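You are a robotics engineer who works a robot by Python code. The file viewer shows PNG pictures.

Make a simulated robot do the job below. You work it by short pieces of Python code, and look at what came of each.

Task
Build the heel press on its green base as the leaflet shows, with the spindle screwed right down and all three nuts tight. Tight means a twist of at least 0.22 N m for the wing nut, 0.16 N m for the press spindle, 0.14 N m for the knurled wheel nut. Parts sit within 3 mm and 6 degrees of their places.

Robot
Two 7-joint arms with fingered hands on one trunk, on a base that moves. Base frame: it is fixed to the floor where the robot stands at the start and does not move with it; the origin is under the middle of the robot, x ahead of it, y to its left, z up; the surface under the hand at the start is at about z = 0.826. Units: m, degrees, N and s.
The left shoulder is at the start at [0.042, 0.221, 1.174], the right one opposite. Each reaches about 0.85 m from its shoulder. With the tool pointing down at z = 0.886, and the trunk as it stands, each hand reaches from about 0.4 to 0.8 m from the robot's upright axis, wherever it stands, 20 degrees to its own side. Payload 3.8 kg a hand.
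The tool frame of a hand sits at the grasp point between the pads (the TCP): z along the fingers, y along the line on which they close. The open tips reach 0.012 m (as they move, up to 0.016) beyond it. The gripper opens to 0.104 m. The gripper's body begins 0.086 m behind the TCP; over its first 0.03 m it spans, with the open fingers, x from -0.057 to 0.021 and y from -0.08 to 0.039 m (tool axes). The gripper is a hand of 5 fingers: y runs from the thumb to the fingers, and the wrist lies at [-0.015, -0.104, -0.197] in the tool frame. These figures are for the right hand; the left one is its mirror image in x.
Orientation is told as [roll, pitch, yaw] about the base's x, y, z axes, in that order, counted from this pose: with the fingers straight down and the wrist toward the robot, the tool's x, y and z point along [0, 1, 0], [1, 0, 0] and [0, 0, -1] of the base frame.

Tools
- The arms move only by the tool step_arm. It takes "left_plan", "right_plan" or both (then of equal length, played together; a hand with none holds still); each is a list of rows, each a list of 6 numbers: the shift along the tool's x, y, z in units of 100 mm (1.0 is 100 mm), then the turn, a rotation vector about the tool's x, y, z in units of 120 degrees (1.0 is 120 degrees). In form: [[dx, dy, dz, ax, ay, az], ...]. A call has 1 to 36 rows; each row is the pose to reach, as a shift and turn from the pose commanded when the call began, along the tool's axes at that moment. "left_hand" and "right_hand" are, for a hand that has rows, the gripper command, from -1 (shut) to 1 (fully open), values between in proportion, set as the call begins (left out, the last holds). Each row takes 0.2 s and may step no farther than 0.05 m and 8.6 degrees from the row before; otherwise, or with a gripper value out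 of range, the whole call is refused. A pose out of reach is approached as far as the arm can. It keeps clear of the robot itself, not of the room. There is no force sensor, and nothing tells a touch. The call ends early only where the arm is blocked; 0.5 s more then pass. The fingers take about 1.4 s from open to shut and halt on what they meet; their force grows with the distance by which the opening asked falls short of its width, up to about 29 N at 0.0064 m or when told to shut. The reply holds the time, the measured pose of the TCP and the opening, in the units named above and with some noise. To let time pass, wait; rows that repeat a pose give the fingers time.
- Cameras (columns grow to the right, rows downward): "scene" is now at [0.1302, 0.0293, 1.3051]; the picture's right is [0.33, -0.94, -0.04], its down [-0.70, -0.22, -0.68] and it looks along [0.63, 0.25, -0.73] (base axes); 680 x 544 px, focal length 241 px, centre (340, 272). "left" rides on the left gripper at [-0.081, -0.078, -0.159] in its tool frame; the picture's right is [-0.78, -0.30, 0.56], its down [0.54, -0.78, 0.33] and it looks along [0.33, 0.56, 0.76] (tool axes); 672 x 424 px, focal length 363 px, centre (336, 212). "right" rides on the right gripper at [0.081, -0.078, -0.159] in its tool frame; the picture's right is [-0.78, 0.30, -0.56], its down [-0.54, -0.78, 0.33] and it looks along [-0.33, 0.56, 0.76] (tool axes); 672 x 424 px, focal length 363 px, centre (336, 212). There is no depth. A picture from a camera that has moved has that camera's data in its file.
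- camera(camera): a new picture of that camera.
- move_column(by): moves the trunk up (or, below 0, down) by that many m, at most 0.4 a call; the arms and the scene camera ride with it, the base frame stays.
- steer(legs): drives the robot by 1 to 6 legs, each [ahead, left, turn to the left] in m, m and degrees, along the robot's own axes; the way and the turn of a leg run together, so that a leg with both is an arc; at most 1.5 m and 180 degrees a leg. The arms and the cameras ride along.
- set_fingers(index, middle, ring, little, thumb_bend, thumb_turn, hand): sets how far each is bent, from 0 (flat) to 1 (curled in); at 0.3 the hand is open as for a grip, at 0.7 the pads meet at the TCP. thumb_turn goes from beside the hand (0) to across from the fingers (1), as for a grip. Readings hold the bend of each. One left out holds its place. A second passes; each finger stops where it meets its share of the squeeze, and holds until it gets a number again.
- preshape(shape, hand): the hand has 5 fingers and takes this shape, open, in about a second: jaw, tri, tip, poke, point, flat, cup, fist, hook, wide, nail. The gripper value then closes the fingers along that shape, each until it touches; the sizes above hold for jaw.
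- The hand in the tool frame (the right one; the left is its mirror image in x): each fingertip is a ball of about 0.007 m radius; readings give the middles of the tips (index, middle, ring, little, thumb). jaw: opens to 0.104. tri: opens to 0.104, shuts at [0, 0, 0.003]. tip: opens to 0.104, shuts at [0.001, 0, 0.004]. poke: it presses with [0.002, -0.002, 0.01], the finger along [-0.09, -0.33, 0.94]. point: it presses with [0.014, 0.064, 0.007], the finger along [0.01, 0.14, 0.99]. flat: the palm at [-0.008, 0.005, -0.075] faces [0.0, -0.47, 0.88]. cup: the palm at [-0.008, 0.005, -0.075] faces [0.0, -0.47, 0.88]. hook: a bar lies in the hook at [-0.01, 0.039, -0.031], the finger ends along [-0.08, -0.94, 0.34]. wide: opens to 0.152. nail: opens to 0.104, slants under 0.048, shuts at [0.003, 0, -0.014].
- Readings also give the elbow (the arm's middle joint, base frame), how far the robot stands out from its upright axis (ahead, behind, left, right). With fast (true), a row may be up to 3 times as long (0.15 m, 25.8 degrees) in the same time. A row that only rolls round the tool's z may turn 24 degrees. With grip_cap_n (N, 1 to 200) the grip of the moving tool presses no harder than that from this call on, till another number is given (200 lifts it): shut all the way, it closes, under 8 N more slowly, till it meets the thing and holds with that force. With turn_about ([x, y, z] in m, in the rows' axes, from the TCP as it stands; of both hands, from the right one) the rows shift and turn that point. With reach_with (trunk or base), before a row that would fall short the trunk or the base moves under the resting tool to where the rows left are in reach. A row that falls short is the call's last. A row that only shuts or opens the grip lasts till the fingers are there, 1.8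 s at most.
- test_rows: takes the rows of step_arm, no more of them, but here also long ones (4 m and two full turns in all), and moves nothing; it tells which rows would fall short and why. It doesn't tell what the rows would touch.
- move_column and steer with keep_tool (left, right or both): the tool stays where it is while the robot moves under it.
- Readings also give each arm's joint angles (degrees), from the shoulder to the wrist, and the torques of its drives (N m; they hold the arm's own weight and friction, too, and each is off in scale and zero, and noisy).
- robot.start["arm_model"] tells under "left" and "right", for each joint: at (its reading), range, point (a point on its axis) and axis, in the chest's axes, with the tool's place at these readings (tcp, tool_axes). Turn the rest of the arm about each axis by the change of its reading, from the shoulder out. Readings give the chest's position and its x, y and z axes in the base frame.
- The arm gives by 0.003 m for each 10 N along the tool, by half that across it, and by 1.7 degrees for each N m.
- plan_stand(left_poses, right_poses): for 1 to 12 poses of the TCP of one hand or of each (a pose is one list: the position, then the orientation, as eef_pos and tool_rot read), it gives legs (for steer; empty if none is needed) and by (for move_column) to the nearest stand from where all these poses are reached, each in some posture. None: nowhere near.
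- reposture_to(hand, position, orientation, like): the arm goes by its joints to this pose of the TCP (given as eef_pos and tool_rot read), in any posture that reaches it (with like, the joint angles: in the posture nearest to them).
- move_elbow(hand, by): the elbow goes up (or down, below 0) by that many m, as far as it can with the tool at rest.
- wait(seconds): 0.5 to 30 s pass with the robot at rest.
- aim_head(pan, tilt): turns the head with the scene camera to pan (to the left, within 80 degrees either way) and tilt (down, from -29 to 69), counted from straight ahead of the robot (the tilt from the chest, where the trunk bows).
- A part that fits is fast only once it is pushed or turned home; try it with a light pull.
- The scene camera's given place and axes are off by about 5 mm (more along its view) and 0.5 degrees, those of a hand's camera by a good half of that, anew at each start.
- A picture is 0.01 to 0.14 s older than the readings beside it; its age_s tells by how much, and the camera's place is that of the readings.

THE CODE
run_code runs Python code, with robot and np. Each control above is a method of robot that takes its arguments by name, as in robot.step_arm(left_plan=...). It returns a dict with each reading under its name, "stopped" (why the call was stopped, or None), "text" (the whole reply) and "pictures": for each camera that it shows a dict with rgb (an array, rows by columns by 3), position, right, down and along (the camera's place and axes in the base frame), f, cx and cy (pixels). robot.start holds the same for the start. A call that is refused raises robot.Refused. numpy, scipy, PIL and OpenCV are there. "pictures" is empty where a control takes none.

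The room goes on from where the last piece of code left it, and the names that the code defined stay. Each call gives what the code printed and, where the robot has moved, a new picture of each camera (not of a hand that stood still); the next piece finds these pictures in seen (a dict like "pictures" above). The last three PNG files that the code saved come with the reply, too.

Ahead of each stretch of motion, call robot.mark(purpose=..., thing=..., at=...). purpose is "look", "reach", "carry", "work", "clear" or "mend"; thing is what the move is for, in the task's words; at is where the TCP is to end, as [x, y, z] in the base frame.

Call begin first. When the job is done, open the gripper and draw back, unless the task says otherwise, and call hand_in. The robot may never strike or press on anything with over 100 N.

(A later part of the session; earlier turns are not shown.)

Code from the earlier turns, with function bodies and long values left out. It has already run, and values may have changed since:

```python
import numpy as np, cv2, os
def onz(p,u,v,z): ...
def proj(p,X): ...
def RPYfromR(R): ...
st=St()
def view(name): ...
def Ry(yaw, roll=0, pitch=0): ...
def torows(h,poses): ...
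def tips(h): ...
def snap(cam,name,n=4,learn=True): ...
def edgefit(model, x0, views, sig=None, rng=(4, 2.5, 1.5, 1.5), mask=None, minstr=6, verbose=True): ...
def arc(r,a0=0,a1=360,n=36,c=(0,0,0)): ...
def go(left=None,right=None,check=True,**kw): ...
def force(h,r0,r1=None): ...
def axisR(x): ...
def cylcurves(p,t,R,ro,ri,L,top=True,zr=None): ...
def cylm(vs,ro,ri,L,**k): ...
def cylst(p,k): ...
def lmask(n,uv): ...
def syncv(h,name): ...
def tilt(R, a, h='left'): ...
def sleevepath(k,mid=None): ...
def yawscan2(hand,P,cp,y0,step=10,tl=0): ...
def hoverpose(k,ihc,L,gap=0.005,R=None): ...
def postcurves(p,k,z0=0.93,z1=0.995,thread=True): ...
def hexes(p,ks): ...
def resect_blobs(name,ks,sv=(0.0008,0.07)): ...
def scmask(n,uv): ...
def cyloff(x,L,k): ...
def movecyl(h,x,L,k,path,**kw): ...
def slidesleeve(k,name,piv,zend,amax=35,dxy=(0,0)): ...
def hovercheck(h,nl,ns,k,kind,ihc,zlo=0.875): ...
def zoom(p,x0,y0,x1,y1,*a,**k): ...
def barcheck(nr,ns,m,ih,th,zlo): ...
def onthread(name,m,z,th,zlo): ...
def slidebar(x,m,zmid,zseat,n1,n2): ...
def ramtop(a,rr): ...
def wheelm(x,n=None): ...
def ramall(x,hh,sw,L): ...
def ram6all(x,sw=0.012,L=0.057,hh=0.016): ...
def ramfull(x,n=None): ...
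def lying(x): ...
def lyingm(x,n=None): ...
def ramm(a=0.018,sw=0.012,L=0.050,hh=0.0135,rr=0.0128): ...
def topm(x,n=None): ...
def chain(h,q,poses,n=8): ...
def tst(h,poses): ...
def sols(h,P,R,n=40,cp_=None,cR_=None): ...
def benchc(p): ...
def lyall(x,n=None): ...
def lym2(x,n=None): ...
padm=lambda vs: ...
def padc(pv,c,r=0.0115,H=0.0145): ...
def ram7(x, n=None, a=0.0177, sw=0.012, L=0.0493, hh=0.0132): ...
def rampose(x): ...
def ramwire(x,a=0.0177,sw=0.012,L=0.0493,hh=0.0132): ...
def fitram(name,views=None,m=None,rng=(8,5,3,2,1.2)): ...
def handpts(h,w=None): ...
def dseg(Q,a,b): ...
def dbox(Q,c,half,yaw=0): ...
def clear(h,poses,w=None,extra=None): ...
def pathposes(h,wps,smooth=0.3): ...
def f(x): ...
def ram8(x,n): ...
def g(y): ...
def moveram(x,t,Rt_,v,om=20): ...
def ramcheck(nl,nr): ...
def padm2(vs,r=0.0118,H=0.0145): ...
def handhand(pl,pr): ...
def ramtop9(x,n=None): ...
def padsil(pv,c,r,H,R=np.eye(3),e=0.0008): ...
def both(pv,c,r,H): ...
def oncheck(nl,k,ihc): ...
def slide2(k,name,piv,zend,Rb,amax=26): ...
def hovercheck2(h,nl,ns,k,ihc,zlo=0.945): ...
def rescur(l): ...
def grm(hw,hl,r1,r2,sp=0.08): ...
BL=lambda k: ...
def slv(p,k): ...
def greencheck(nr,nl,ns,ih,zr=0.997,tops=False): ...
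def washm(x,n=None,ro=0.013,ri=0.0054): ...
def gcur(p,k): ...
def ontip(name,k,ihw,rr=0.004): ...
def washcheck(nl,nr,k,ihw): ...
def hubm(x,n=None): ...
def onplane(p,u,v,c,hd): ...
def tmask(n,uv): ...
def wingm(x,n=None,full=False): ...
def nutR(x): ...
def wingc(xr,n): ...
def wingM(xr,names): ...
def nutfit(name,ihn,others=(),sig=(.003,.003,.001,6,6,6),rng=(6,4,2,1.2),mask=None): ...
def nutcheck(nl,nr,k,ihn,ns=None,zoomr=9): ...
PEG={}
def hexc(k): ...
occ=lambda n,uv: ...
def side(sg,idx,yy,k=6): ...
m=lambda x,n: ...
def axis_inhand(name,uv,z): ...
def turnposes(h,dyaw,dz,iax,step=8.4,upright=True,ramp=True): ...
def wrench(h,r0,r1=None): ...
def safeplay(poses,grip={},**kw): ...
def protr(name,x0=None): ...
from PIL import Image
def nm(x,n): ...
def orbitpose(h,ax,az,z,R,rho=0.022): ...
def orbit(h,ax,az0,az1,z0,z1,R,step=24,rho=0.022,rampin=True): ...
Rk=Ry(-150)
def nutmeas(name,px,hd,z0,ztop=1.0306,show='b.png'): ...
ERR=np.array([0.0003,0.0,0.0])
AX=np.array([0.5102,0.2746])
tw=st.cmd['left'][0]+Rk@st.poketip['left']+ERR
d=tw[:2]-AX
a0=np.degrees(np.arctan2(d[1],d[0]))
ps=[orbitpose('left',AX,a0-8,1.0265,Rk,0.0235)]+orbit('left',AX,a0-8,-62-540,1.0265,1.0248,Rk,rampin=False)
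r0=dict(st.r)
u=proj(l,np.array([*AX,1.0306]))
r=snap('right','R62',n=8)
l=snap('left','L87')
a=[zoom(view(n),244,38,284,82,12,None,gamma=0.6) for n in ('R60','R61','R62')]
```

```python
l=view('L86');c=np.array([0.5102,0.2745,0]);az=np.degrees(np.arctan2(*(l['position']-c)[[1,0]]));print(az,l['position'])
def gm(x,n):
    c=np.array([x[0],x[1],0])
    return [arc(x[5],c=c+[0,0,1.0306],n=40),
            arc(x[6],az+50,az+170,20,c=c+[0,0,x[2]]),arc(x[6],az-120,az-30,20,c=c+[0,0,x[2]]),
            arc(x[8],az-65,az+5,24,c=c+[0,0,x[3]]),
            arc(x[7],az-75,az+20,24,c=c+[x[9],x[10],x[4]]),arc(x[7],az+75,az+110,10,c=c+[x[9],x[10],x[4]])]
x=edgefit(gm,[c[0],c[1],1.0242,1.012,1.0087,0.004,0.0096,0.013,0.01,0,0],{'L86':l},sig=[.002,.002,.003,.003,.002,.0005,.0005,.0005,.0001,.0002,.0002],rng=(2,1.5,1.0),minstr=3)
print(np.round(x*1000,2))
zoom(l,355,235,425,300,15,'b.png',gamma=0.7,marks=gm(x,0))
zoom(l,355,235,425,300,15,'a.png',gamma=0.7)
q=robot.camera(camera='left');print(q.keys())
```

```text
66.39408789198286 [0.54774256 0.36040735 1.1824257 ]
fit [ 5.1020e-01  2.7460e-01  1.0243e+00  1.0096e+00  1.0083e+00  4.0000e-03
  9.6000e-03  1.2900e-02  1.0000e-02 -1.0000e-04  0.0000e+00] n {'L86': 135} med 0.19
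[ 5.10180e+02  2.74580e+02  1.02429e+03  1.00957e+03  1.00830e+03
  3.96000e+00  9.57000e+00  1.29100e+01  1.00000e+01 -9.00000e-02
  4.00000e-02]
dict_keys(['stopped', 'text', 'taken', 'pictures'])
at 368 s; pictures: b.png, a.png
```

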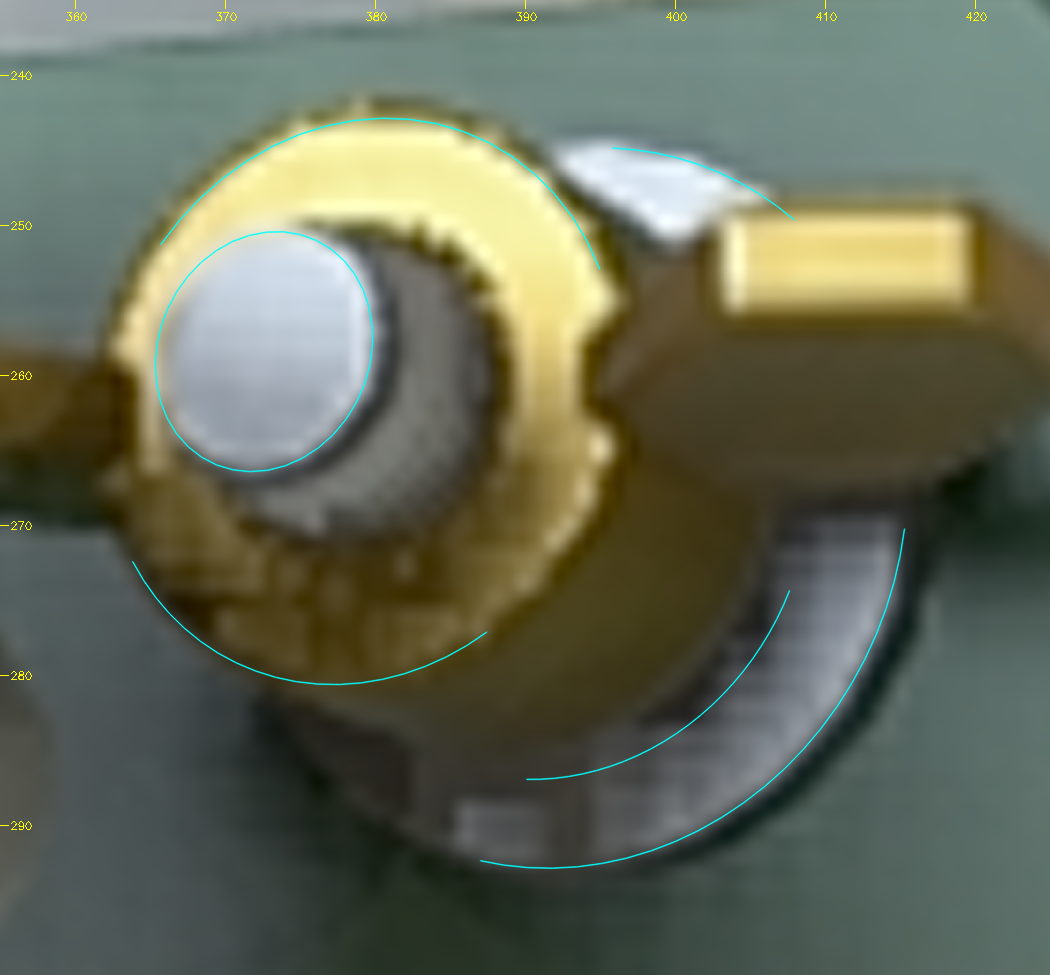

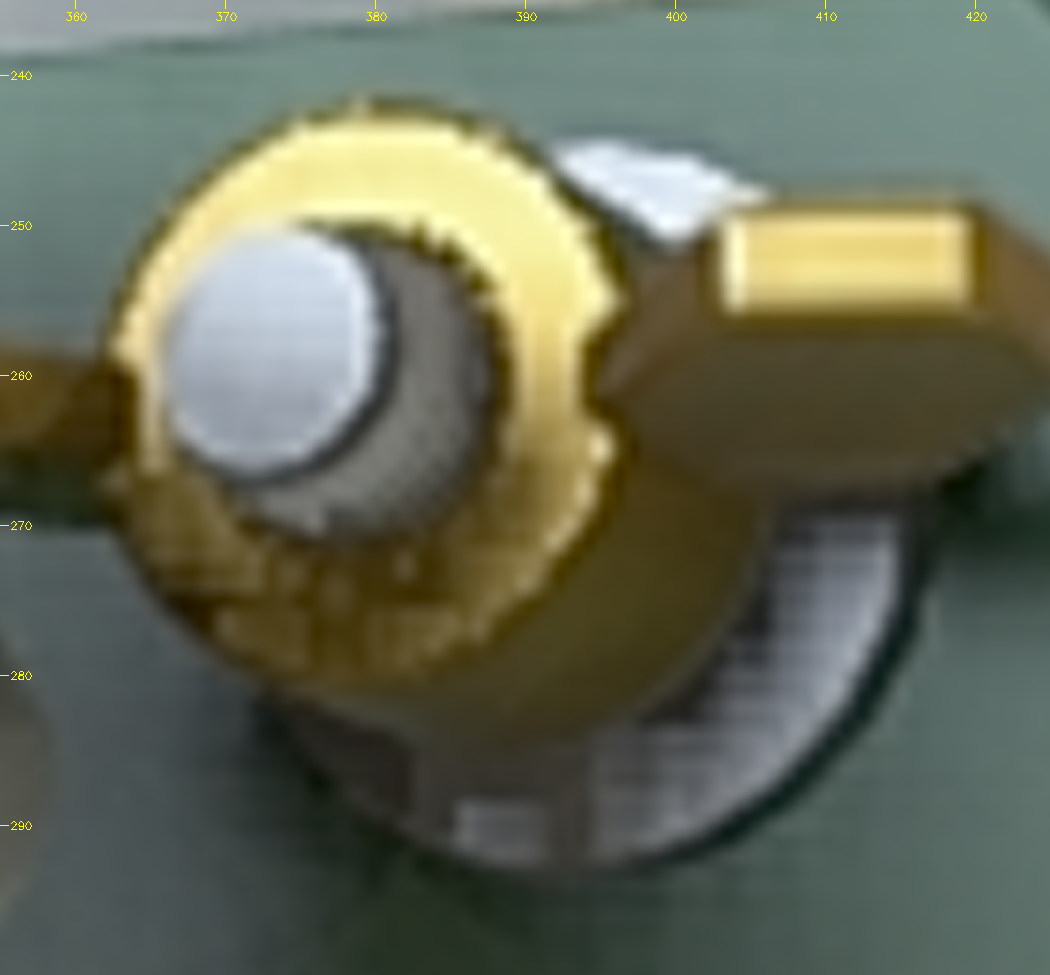

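```python
def spin(h,daz,dz=0,step=20,rho=0.022,hold=1):
    ps=orbit(h,AX,st.az,st.az+daz,st.zf,st.zf+dz,Rk,step=step,rho=rho);ps+=[ps[-1]]*hold
    r0=dict(st.r);safeplay({h:ps},quiet=True);st.az+=daz;st.zf+=dz
    d=(np.array(st.r[h+'_fingertips'][0])-st.poketip[h])*1000
    print('t',st.r['t'],'az',(st.az+180)%360-180,'tip defl',np.round(d,1),'arm err',np.round((np.array(st.r[h+'_eef_pos'])-st.cmd[h][0])*1000,1),'F',force(h,st.rfree),'bend',st.r[h+'_bend'][0])
st.rfree=r0;st.zf=1.0248
spin('left',-180,-0.0007)
l=snap('left','L88');r=snap('right','R63',n=8)
u=proj(l,np.array([*AX,1.0306]))
x8,h8=nutmeas('L88',u,95,1.021)
zoom(l,355,235,425,300,15,'a.png',gamma=0.7)
```

```text
t 370.3 az -62 tip defl [ 1.4 -1.9 -0.2] arm err [3.8 1.8 1. ] F [4.7 3.  0. ] bend 0.72
L88 axis [0.5111 0.2744] hub top 1.0213 protr 9.33 heading 99.6
at 370 s; pictures: scene, left, b.png, a.png
```

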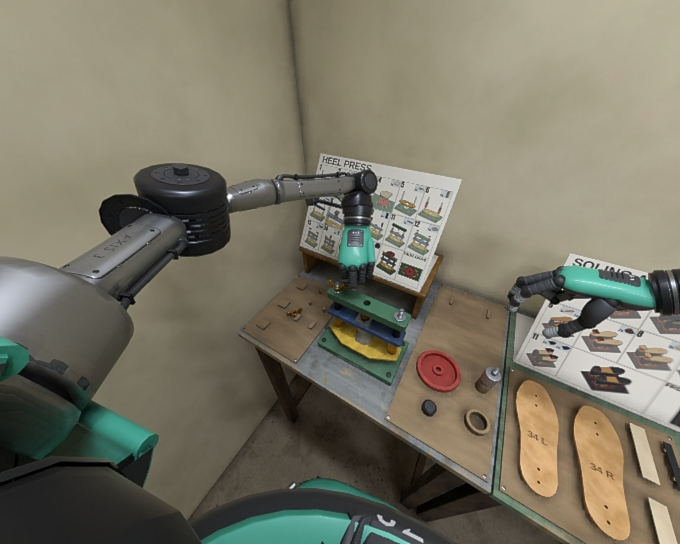

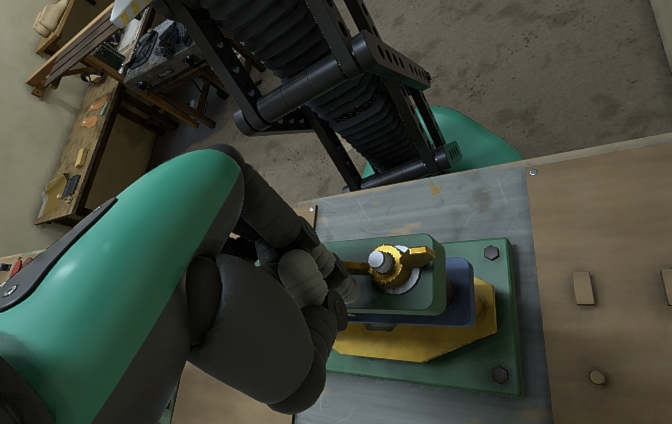

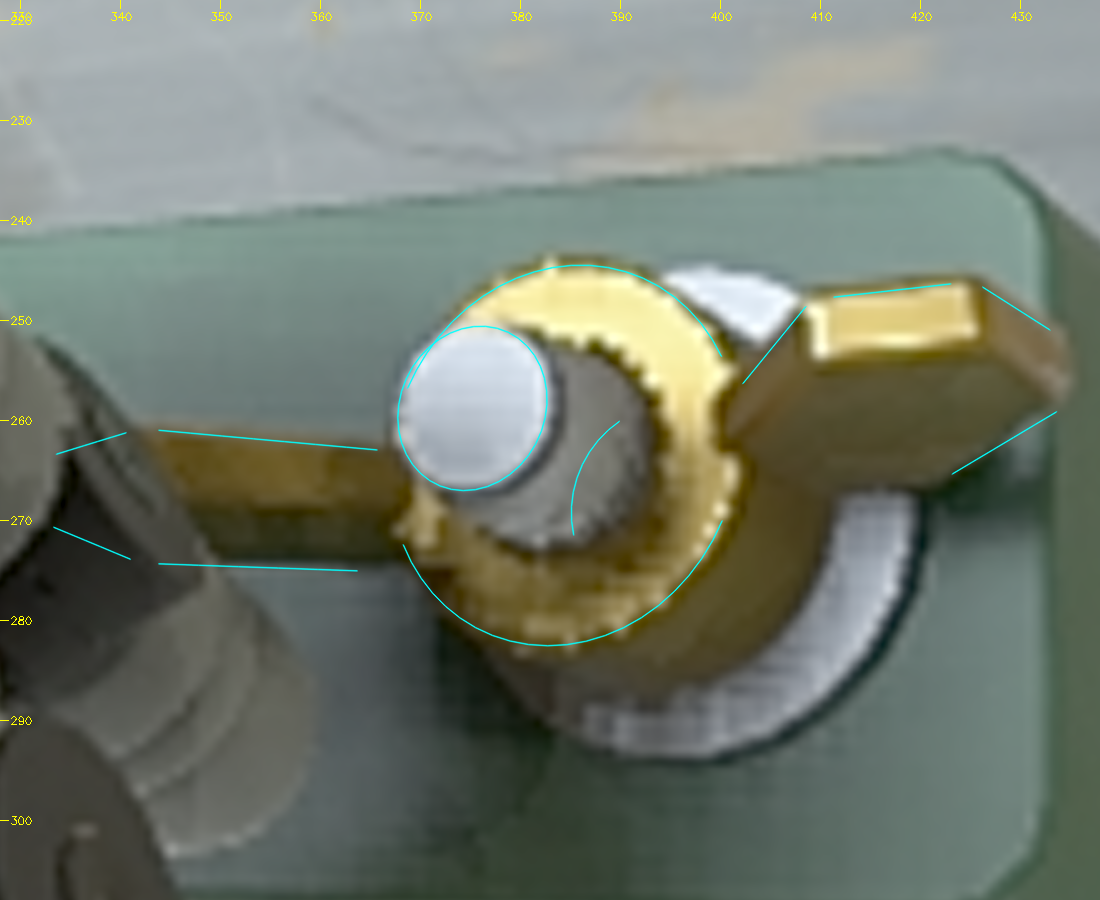

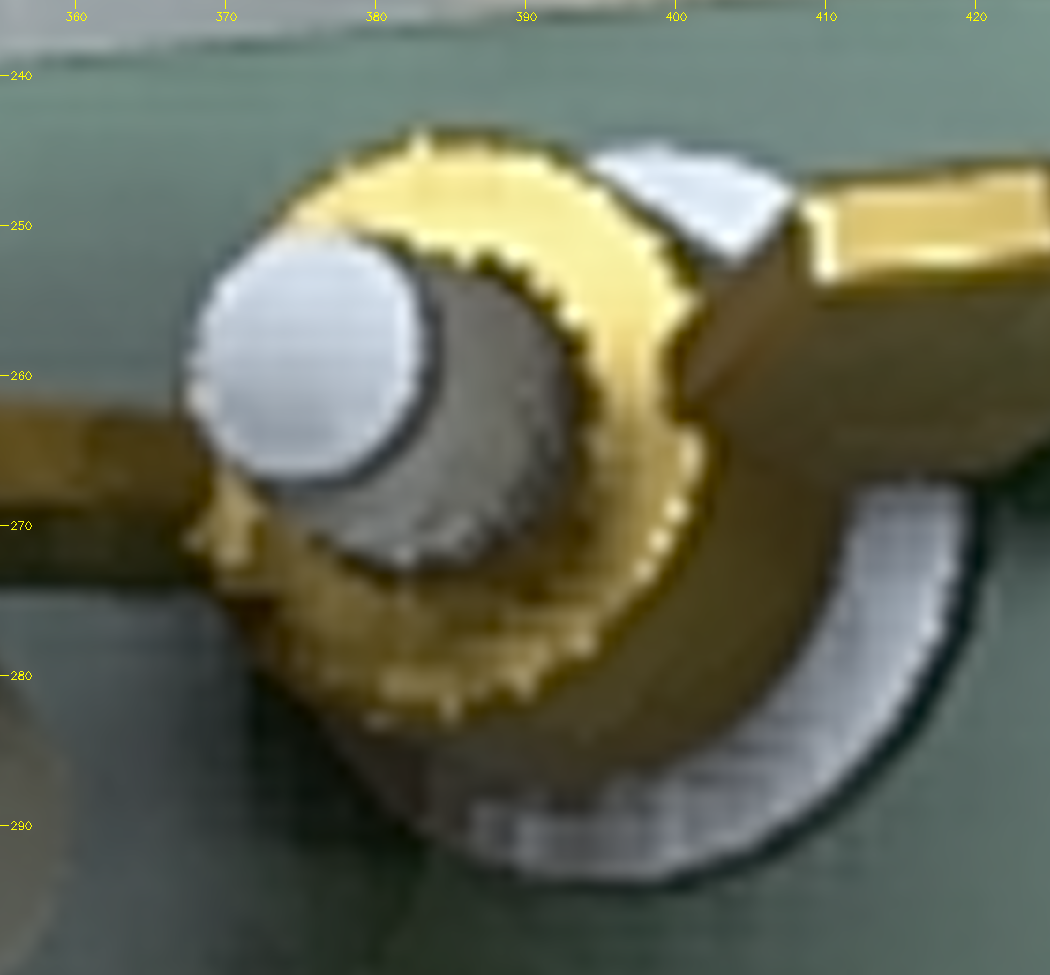

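```python
def gapfit(name,c,zt,zb,zw=1.0083,ztop=1.0306,show='a.png'):
    l=view(name);az=np.degrees(np.arctan2(*(l['position']-np.array([c[0],c[1],0]))[[1,0]]))
    def gm(x,n):
        c=np.array([x[0],x[1],0])
        return [arc(0.004,c=c+[0,0,ztop],n=40),arc(0.0096,az+50,az+150,20,c=c+[0,0,x[2]]),arc(0.0096,az-110,az-10,20,c=c+[0,0,x[2]]),
            arc(0.01,az-55,az+10,24,c=c+[0,0,x[3]]),arc(0.0129,az-65,az+20,24,c=c+[0,0,x[4]]),arc(0.0129,az+75,az+110,10,c=c+[0,0,x[4]])]
    x=edgefit(gm,[c[0],c[1],zt,zb,zw],{name:l},sig=[.002,.002,.003,.003,.002],rng=(1.5,1.0),minstr=3,verbose=False)
    print(np.round(x*1000,2));u=proj(l,np.array([c[0],c[1],zt]));zoom(l,u[0]-25,u[1]-25,u[0]+45,u[1]+40,15,show,gamma=0.7,marks=gm(x,0))
gapfit('L88',x8,1.0213,1.0093)
spin('left',-25,step=13)
l=snap('left','L89');u=proj(l,np.array([*AX,1.0306]))
x9,h9=nutmeas('L89',u,80,1.021)
```

```text
[ 511.04  274.41 1021.27 1009.54 1007.8 ]
t 371.6 az -87 tip defl [ 0.4  0.3 -0.1] arm err [4.3 0.7 1.4] F [8.7 0.9 2.2] bend 0.71
L89 axis [0.5101 0.2759] hub top 1.0212 protr 9.36 heading 80.6
at 372 s; pictures: scene, left, a.png, b.png
```

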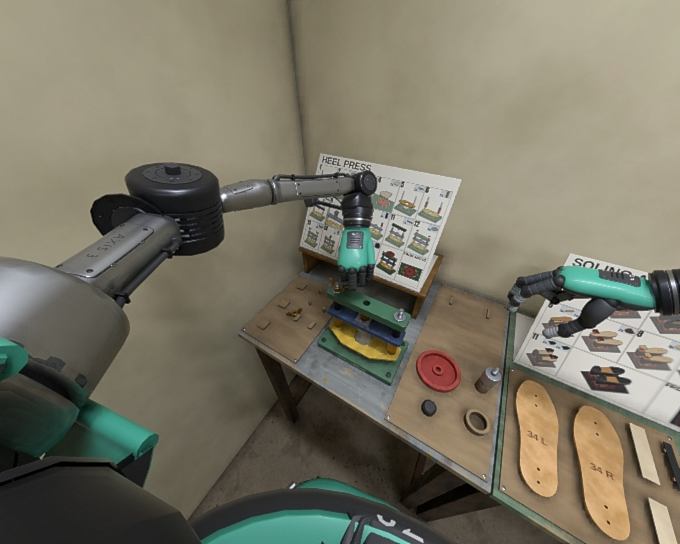

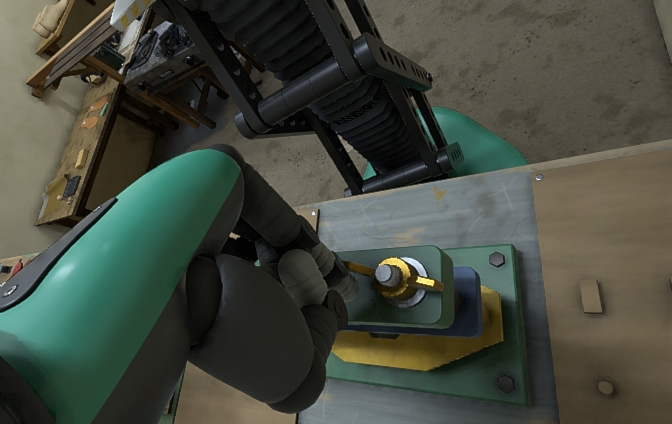

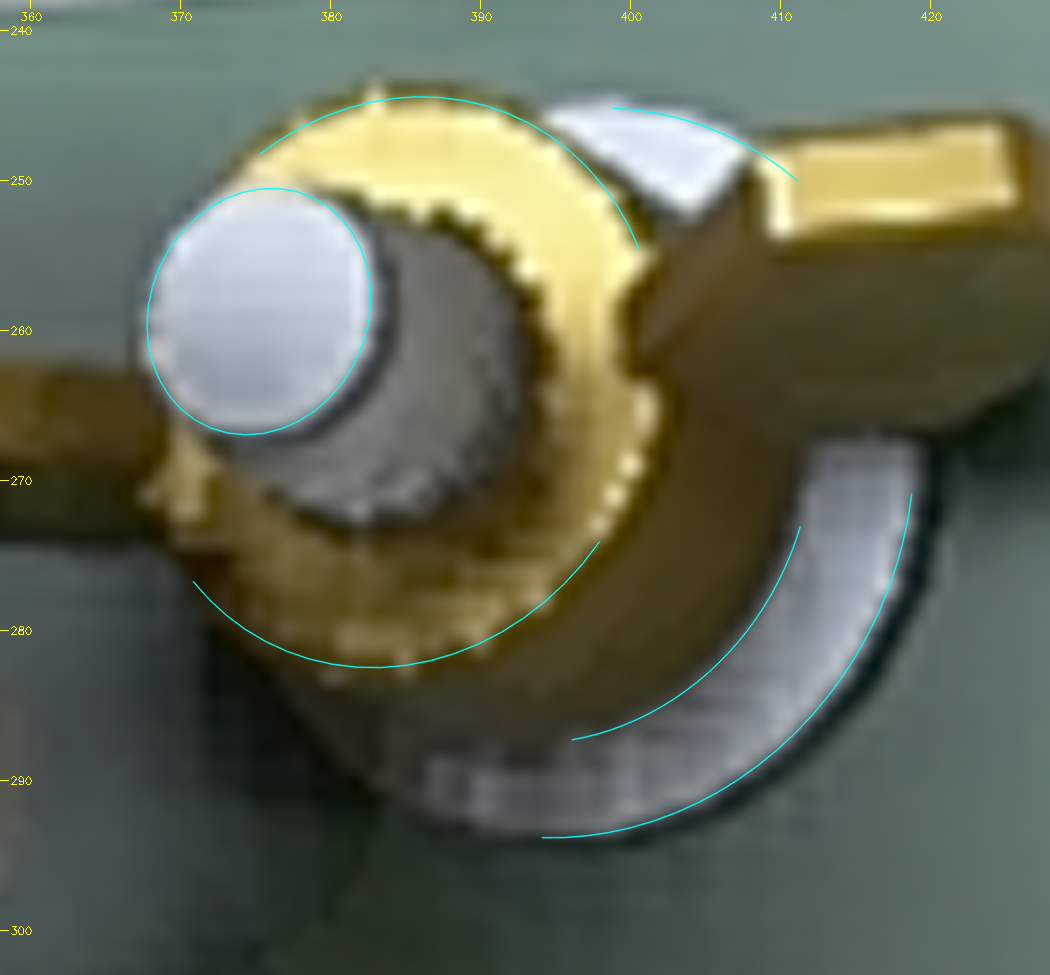

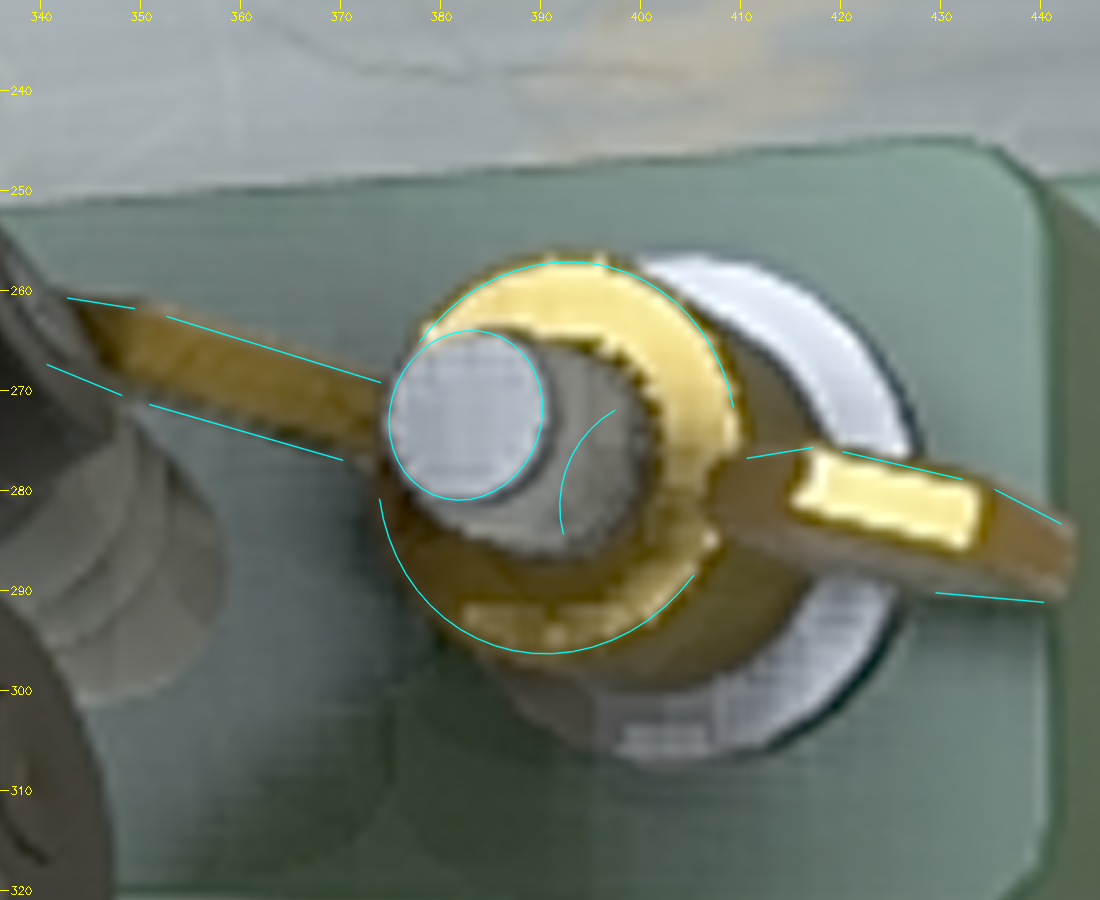

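```python
spin('left',-25,step=13)
l=snap('left','L90');u=proj(l,np.array([*AX,1.0306]))
x9,h9=nutmeas('L90',u,60,1.021)
print(st.r['left_joint torques'])
```

```text
t 372.5 az -112 tip defl [ 0.4  0.3 -0.1] arm err [6.9 0.3 0.8] F [13.1 -2.7  0.1] bend 0.71
L90 axis [0.5115 0.275 ] hub top 1.0216 protr 9.00 heading 65.5
[13.06, 2.51, 3.84, 1.13, 1.19, -3.38, 0.52]
at 372 s; pictures: scene, left, b.png
```

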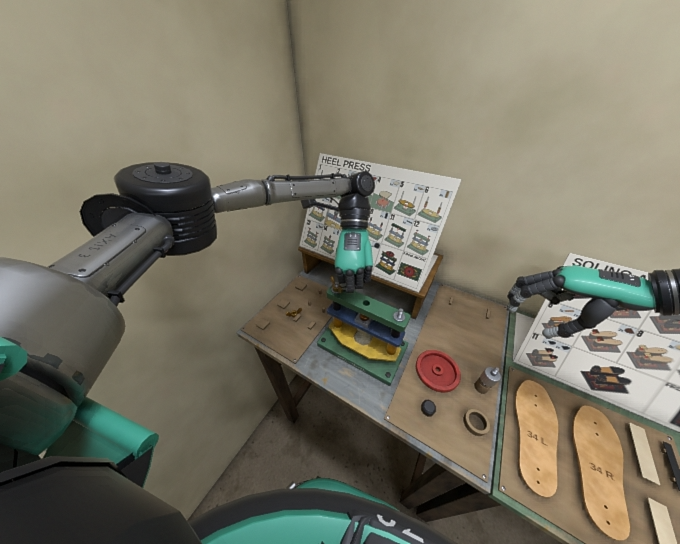

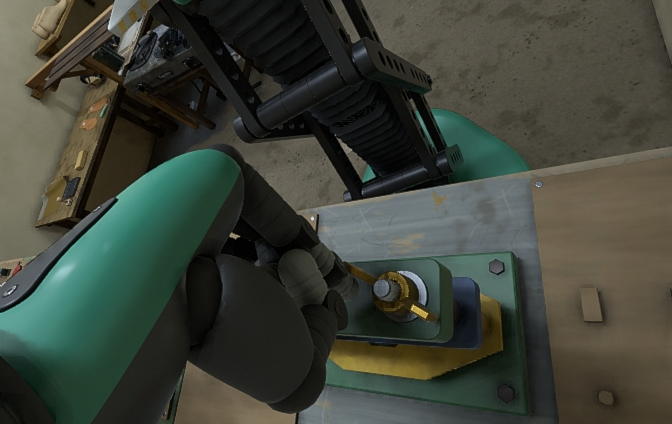

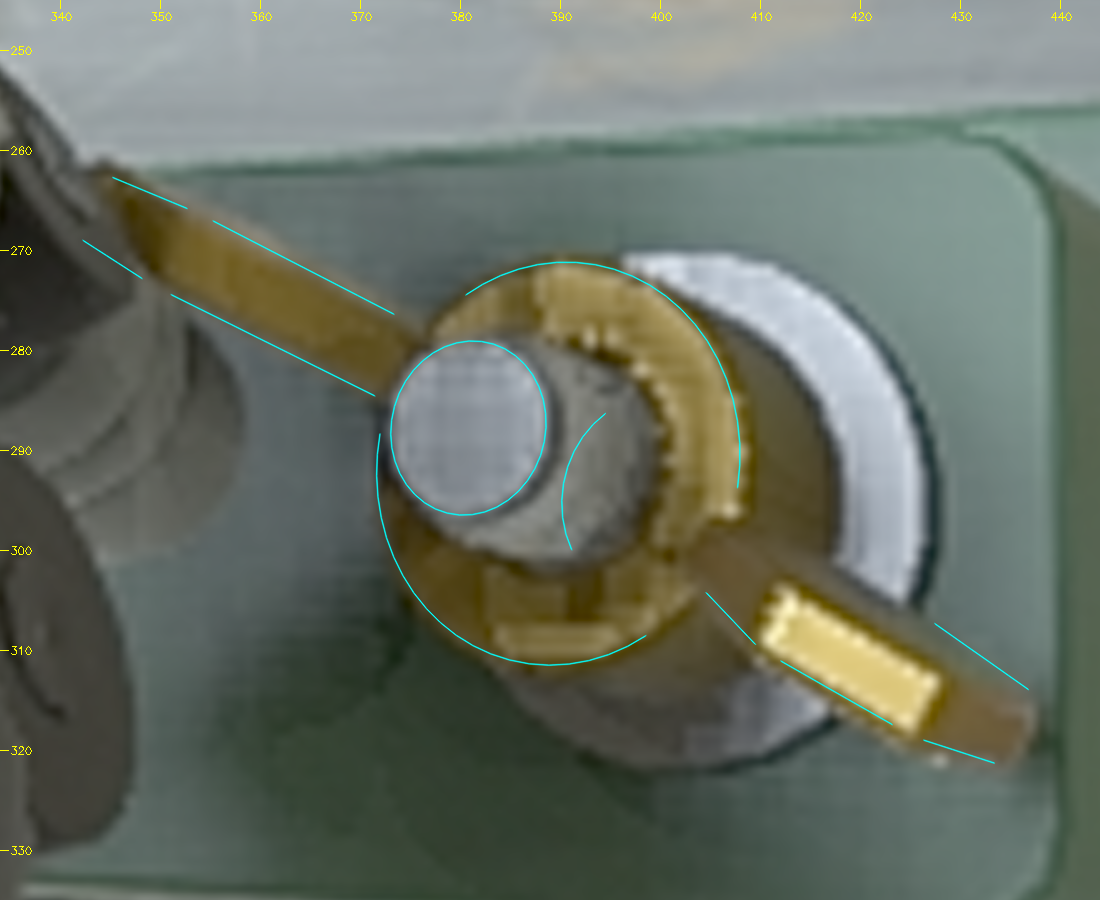

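```python
spin('left',-24,step=13,rho=0.0215)
l=snap('left','L91');u=proj(l,np.array([*AX,1.0306]))
x9,h9=nutmeas('L91',u,52,1.021)
print(st.r['left_joint torques']);rL=dict(st.r)
r=snap('right','R64',n=8)
a=[zoom(view(n),244,38,284,82,12,None,gamma=0.6) for n in ('R62','R63','R64')]
Image.fromarray(np.hstack(a)).save('a.png')
```

```text
t 373.4 az -136 tip defl [ 0.4  0.3 -0.1] arm err [ 9.6 -3.4  1.7] F [15.7 -7.   0.9] bend 0.71
L91 axis [0.5098 0.2755] hub top 1.0235 protr 7.08 heading 49.2
[12.36, 4.5, 2.19, 0.52, 0.44, -4.21, 0.67]
at 374 s; pictures: scene, left, b.png, a.png
```

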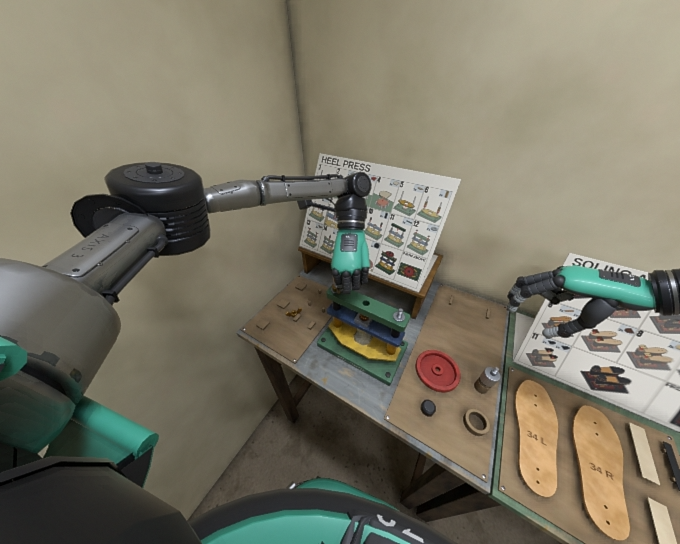

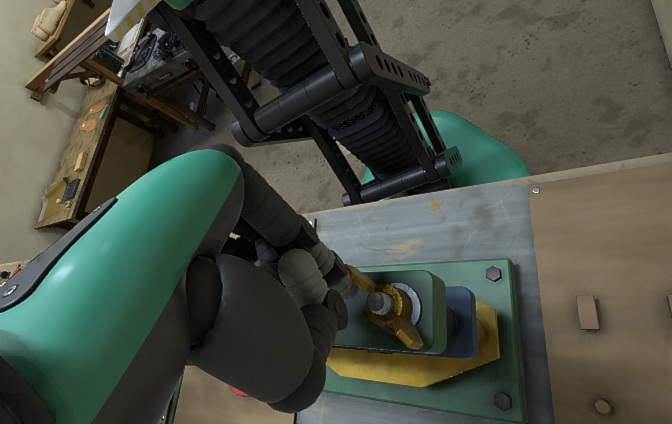

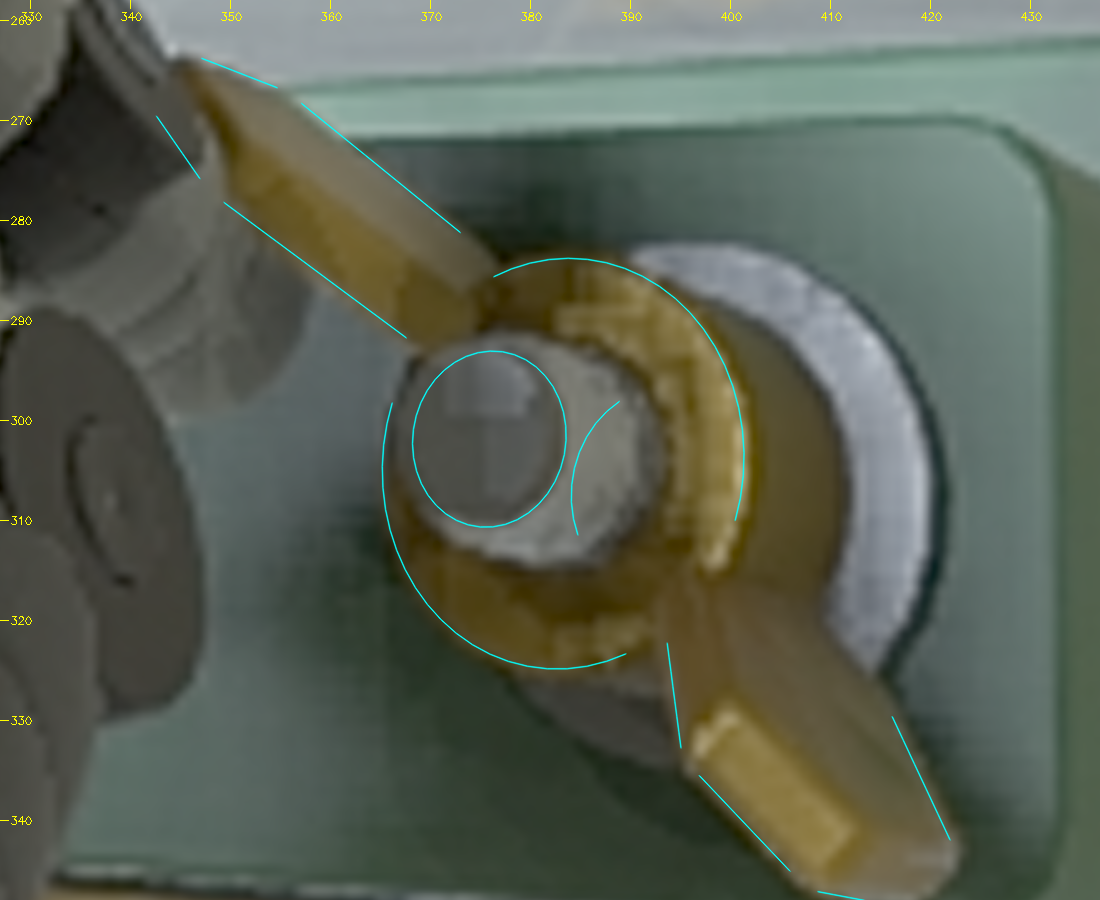

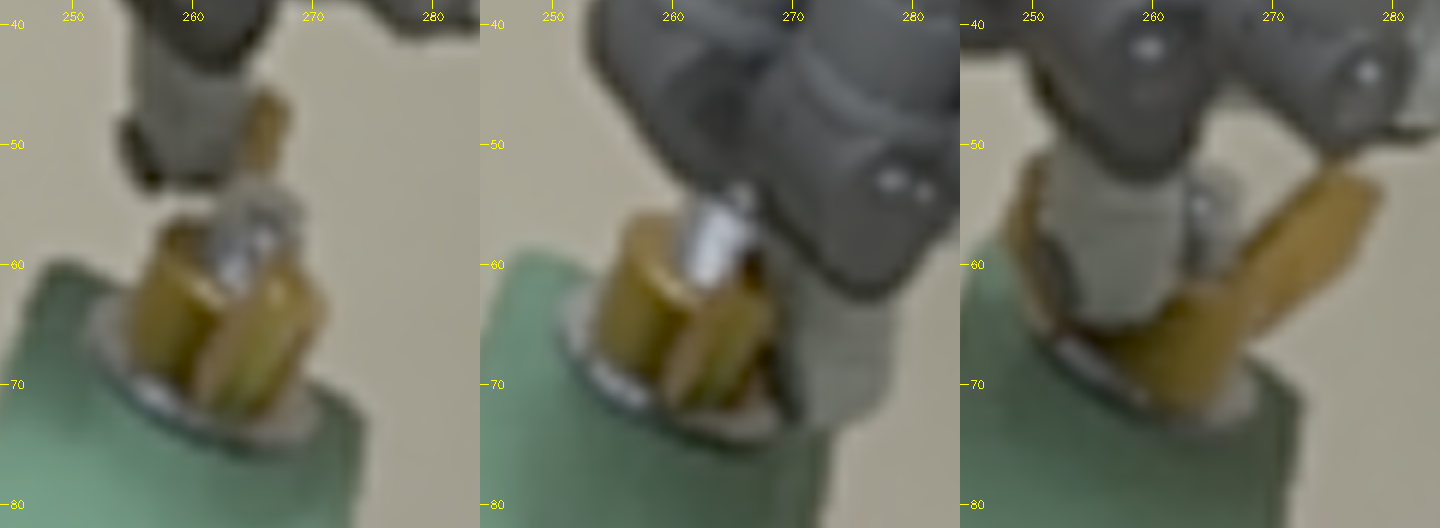

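```python
print(PEG)
W1=np.array([0.4856,0.423,0.839])
pa=orbitpose('left',AX,st.az+30,1.026,Rk,0.0215)[0]
Rw=Ry(63)
Ph=W1+[0,0,0.045]-Rw@st.poketip['left']
wp=[(pa,None,0.04),(pa+[0,0.003,0.035],None,0.08),(np.array([0.50,0.33,1.07]),Ry(-95),0.15,40),(np.array([0.49,0.40,0.99]),Ry(-15),0.15,40),(Ph,Rw,0.12,40)]
ps=pathposes('left',wp);print(len(ps));clear('left',ps,0.0)
r_=go(left=wp,test=True)
```

```text
{'black1': array([0.60849353, 0.35959689, 0.8411976 , 0.00378485]), 'black2': array([0.5486173 , 0.35597916, 0.8410145 , 0.00384483]), 'brass1': array([0.60617834, 0.41530087, 0.83934613, 0.00382329]), 'brass2': array([0.5463908 , 0.41227912, 0.83776975, 0.00390589])}
32
left clear mm (row,pt) {'postL': (-1, 0, 21), 'postR': (79, 1, 16), 'blue': (74, 31, 24), 'shelf': (134, 27, 3), 'leaflet': (115, 31, 3), 'green': (8, 0, 20), 'yellow': (107, 31, 23), 'base': (115, 31, 21)}
left hand would fall short: row 28, 29, 30, 31, 32 (row 28: joint 7 at its end (1 is at the shoulder); short by 0.005 m and 154.0 degrees; another posture of the arm reaches the last pose; with reach_with the robot looks for a place from which the rows are in reach)
left fingertips at the last pose, as now bent (base frame): [[0.485, 0.426, 0.885], [0.473, 0.428, 0.934], [0.458, 0.433, 0.943], [0.447, 0.438, 0.949], [0.487, 0.423, 0.928]]
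at 374 s; pictures: scene
```

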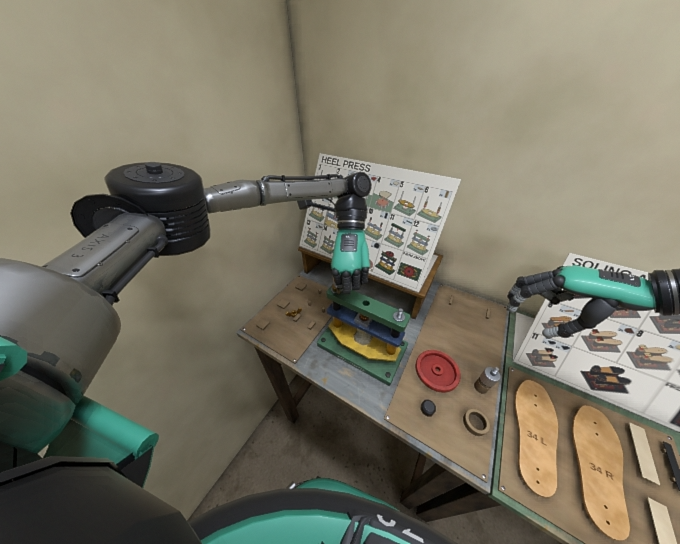

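```python
print([ (j['range']) for j in robot.start['arm_model']['left']['joints']] if isinstance(robot.start['arm_model']['left'],dict) and 'joints' in robot.start['arm_model']['left'] else robot.start['arm_model']['left'].keys())
cp=np.array(st.r['chest position'])
for t_,c_,r_ in st.log[-42:-8]:
    if 'left' in c_: print(t_,np.round(c_['left'][0],3),np.round(RPYfromR(c_['left'][1])),r_['left_joint angles'])
```

```text
dict_keys(['at', 'range', 'point', 'axis', 'slides', 'tcp', 'tool_axes'])
286.7 [0.485 0.348 0.861] [  0.   0. -78.] [75.5, 49.6, -108.9, 67.4, 136.9, -55.4, -99.2]
288.1 [0.487 0.35  0.84 ] [  0.   0. -78.] [72.3, 47.1, -107.5, 62.9, 137.7, -55.5, -101.8]
290.6 [0.487 0.35  0.839] [  0.   0. -78.] [72.0, 46.9, -107.4, 62.5, 137.8, -55.5, -102.0]
294.8 [0.517 0.113 1.041] [  0.   0. -45.] [104.4, 41.2, -115.2, 110.6, 87.0, -34.8, 11.2]
296.2 [0.518 0.114 1.031] [  0.   0. -45.] [103.3, 41.1, -115.6, 110.1, 85.9, -33.9, 11.2]
297.7 [0.518 0.113 1.021] [  0.   0. -45.] [103.8, 40.4, -117.5, 109.7, 85.4, -32.2, 11.8]
298.7 [0.518 0.113 1.021] [  0.   0. -45.] [103.8, 40.4, -117.5, 109.8, 85.4, -32.2, 11.8]
302.3 [0.577 0.364 0.91 ] [  0.   0. -87.] [73.7, 18.3, -95.6, 12.2, 132.3, -85.7, -115.3]
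305.5 [0.578 0.358 0.855] [  0.   0. -50.] [70.5, 39.4, -100.3, 51.9, 133.3, -44.9, -77.4]
307.4 [0.582 0.36  0.824] [  0.   0. -50.] [65.7, 34.2, -97.0, 42.0, 134.8, -46.3, -82.8]
308.4 [0.582 0.36  0.819] [  0.   0. -50.] [65.0, 33.0, -96.3, 39.9, 135.1, -46.8, -83.8]
309.1 [0.582 0.36  0.817] [  0.   0. -50.] [64.7, 32.6, -96.0, 39.2, 135.2, -47.0, -84.3]
309.8 [0.582 0.36  0.817] [  0.   0. -50.] [64.7, 32.6, -96.0, 39.2, 135.2, -47.0, -84.3]
311.3 [0.582 0.36  0.837] [  0.   0. -50.] [67.0, 36.2, -97.0, 45.8, 133.0, -46.0, -80.1]
315.4 [0.512 0.274 1.031] [  0.   0. -50.] [96.1, 61.1, -107.9, 101.3, 111.0, -44.0, -35.8]
316.9 [0.513 0.274 1.021] [  0.   0. -50.] [94.8, 60.4, -108.0, 100.6, 110.7, -42.9, -36.3]
318.3 [0.513 0.275 1.006] [  0.   0. -50.] [92.9, 60.1, -108.1, 99.9, 110.3, -41.5, -37.2]
319.8 [0.513 0.275 1.006] [  0.   0. -50.] [92.9, 60.2, -108.1, 100.0, 110.2, -41.4, -37.1]
323.6 [0.412 0.39  0.904] [ 0.  0. 46.] [89.4, 71.3, -124.6, 121.1, 27.0, -65.0, 107.4]
326.5 [0.412 0.39  0.865] [ 0.  0. 46.] [79.2, 67.6, -120.3, 115.2, 22.0, -62.3, 111.0]
328.1 [0.414 0.391 0.836] [ 0.  0. 46.] [75.3, 64.3, -120.2, 110.3, 19.3, -60.0, 114.2]
329.8 [0.415 0.39  0.836] [ 0.  0. 46.] [75.3, 64.3, -120.1, 110.5, 19.5, -60.2, 114.0]
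331.5 [0.42  0.387 0.896] [ 0.  0. 46.] [84.5, 69.7, -120.1, 118.9, 26.5, -64.8, 107.1]
334.4 [0.512 0.273 1.049] [ 1. -1. 60.] [95.2, 42.9, -103.8, 111.9, 54.8, -96.1, 115.2]
335.8 [0.512 0.275 1.04 ] [ 1. -1. 60.] [94.4, 43.2, -104.3, 111.8, 53.8, -95.3, 115.5]
336.7 [0.512 0.275 1.037] [ 1. -1. 60.] [93.9, 43.0, -104.4, 111.7, 53.5, -95.1, 115.8]
337.8 [0.512 0.275 1.035] [ 1. -1. 60.] [93.6, 42.9, -104.5, 111.5, 53.2, -95.0, 115.9]
338.9 [0.512 0.275 1.032] [ 1. -1. 60.] [93.3, 42.8, -104.7, 111.3, 52.9, -94.7, 116.0]
340.0 [0.512 0.275 1.029] [ 1. -1. 60.] [93.0, 42.8, -104.8, 111.2, 52.5, -94.5, 116.1]
340.8 [0.512 0.275 1.026] [ 1. -1. 60.] [92.7, 42.6, -104.9, 111.1, 52.2, -94.4, 116.3]
341.5 [0.512 0.275 1.024] [ 1. -1. 60.] [92.6, 42.6, -104.9, 110.9, 52.2, -94.3, 116.3]
345.1 [0.507 0.27  1.023] [  0.   0. -60.] [91.3, 59.6, -102.9, 98.0, 115.6, -49.3, -48.6]
348.5 [0.506 0.277 1.023] [  0.   0. 175.] [91.1, 23.6, -104.3, 62.3, 109.1, -112.3, -160.0]
at 374 s; pictures: none, as the robot has not moved
```

```python
wp=[(pa,None,0.04),(pa+[0,0.003,0.035],None,0.08),(np.array([0.505,0.30,1.068]),Ry(-90),0.15,41),(np.array([0.49,0.35,1.055]),Ry(-10),0.15,41),(np.array([0.485,0.40,0.99]),Ry(35),0.15,41),(Ph,Rw,0.13,41)]
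ps=pathposes('left',wp);print(len(ps));clear('left',ps[4:],0.0)
r_=go(left=wp,test=True)
cRm=np.array(st.r['chest axes']).T
q=chain('left',np.array(st.r['left_joint angles']),[st.cmd['left']]+ps[3::3]+[ps[-1]],n=3)
```

```text
32
left clear mm (row,pt) {'postL': (14, 26, 28), 'postR': (102, 0, 16), 'blue': (74, 27, 24), 'shelf': (137, 27, 4), 'leaflet': (115, 27, 3), 'green': (17, 27, 28), 'yellow': (107, 27, 23), 'base': (115, 27, 21)}
left hand would fall short: row 27, 28, 29, 30, 31, 32 (row 27: joint 6, 7 at its end (1 is at the shoulder); short by 0.008 m and 143.0 degrees; another posture of the arm reaches the last pose; with reach_with the robot looks for a place from which the rows are in reach)
left fingertips at the last pose, as now bent (base frame): [[0.485, 0.426, 0.885], [0.473, 0.428, 0.934], [0.458, 0.433, 0.943], [0.447, 0.438, 0.949], [0.487, 0.423, 0.928]]
[0.504 0.252 1.057] [  93.   30. -100.   66.  124. -105. -127.] e 0.0000 a 0.00 elbow [0.287 0.381 1.298]
[0.504 0.269 1.065] [  93.   38.  -99.   70.  128.  -97. -112.] e 0.0000 a 0.00 elbow [0.261 0.409 1.3  ]
[0.505 0.289 1.067] [ 94.  47. -99.  77. 130. -84. -94.] e 0.0000 a 0.00 elbow [0.222 0.44  1.301]
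[0.503 0.306 1.066] [  95.   57. -100.   87.  128.  -70.  -74.] e 0.0000 a 0.00 elbow [0.177 0.465 1.304]
[0.499 0.322 1.062] [  98.   67. -104.   98.  119.  -55.  -50.] e 0.0000 a 0.00 elbow [0.132 0.48  1.306]
[0.494 0.337 1.058] [ 101.   73. -108.  108.   99.  -45.  -16.] e 0.0000 a 0.00 elbow [0.098 0.486 1.307]
[0.49  0.354 1.05 ] [ 102.   76. -110.  116.   73.  -45.   25.] e 0.0000 a 0.00 elbow [0.082 0.488 1.305]
[0.487 0.381 1.015] [  97.   75. -111.  117.   51.  -53.   61.] e 0.0000 a 0.00 elbow [0.09  0.487 1.297]
[0.485 0.406 0.968] [  91.   69. -112.  113.   41.  -63.   89.] e 0.0000 a 0.00 elbow [0.12  0.482 1.285]
[0.484 0.425 0.895] [  82.   59. -113.  102.   38.  -69.  110.] e 0.0000 a 0.00 elbow [0.164 0.467 1.257]
[0.484 0.427 0.886] [  81.   58. -113.  100.   38.  -69.  113.] e 0.0000 a 0.00 elbow [0.169 0.464 1.253]
at 374 s; pictures: scene
```

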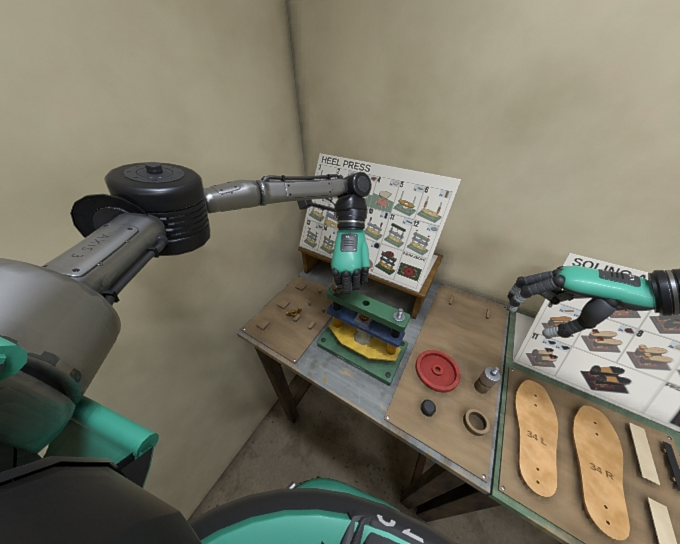

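```python
_torows=torows
def torows(h,poses):
    rows=np.array(_torows(h,poses),float);prev=np.zeros(3)
    for r_ in rows:
        v=r_[3:]*120;a=np.linalg.norm(v)
        if a>1e-6:
            cands=[v,v/a*(a-360),v/a*(a+360)];v=min(cands,key=lambda c:np.linalg.norm(c-prev))
        r_[3:]=v/120;prev=v
    return rows.tolist()
Rw=Ry(30);Ph=W1+[0,0,0.04]-Rw@st.poketip['left']
wp=[(pa,None,0.04),(pa+[0,0.003,0.035],None,0.08),(np.array([0.505,0.31,1.068]),Ry(-90),0.15,41),(np.array([0.49,0.38,1.03]),Ry(-20),0.15,41),(np.array([0.485,0.42,0.96]),Ry(15),0.15,41),(Ph,Rw,0.13,41)]
ps=pathposes('left',wp);print(len(ps));clear('left',ps[4:],0.0)
q=chain('left',np.array(st.r['left_joint angles']),[st.cmd['left']]+ps[3::3]+[ps[-1]],n=3)
robot.mark(purpose='reach',thing='wing nut',at=[0.4856,0.423,0.846])
go(left=wp)
l=snap('left','L92');r=snap('right','R65',n=8)
a=[zoom(view(n),240,38,284,82,11,None,gamma=0.6) for n in ('R60','R64','R65')]
Image.fromarray(np.hstack(a)).save('a.png')
u=proj(l,W1);zoom(l,u[0]-80,u[1]-70,u[0]+80,u[1]+70,7,'b.png',gamma=0.7,marks=[W1,[0.474,0.452,0.8265]])
```

```text
29
left clear mm (row,pt) {'postL': (16, 1, 20), 'postR': (102, 0, 16), 'blue': (76, 24, 28), 'shelf': (125, 24, 4), 'leaflet': (104, 24, 3), 'green': (21, 24, 28), 'yellow': (118, 24, 23), 'base': (119, 24, 20)}
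[0.504 0.252 1.056] [  93.   30. -100.   66.  124. -105. -127.] e 0.0000 a 0.00 elbow [0.287 0.381 1.298]
[0.504 0.272 1.065] [  93.   37.  -99.   69.  128.  -98. -113.] e 0.0000 a 0.00 elbow [0.262 0.408 1.3  ]
[0.505 0.295 1.067] [ 94.  47. -99.  76. 130. -86. -96.] e 0.0000 a 0.00 elbow [0.224 0.439 1.301]
[0.503 0.318 1.064] [  94.   57. -100.   84.  129.  -72.  -78.] e 0.0000 a 0.00 elbow [0.179 0.464 1.302]
[0.498 0.342 1.051] [  96.   66. -103.   94.  122.  -57.  -57.] e 0.0000 a 0.00 elbow [0.133 0.48  1.301]
[0.493 0.366 1.038] [  98.   74. -108.  103.  106.  -44.  -28.] e 0.0000 a 0.00 elbow [0.096 0.487 1.301]
[0.489 0.391 1.01 ] [  97.   77. -111.  109.   79.  -38.   11.] e 0.0000 a 0.00 elbow [0.078 0.488 1.296]
[0.485 0.418 0.961] [  90.   75. -112.  109.   50.  -41.   53.] e 0.0000 a 0.00 elbow [0.087 0.487 1.284]
[0.486 0.426 0.89 ] [  80.   68. -112.  103.   34.  -44.   81.] e 0.0000 a 0.00 elbow [0.121 0.48  1.26 ]
[0.486 0.427 0.882] [  79.   66. -112.  102.   32.  -45.   84.] e 0.0000 a 0.00 elbow [0.125 0.479 1.256]
t=379.8 stopped=None
 left pos [0.4855 0.4295 0.8827] rot [-0.1, 0.1, 29.8] w 0.0000 err(mm) [-0.5  2.2  1.2] (deg) [-0.1  0.  -0.2]
   q [80.7, 65.4, -114.8, 100.4, 32.7, -43.6, 84.6] tq [11.65, 1.9, 7.97, 0.21, -0.51, 0.05, 0.08] elbow [0.1281, 0.4801, 1.2601]
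 TEXT: ["left joints allow a turn about the tool's z of: [30.0, -160.0]"]
at 380 s; pictures: scene, left, a.png, b.png
```

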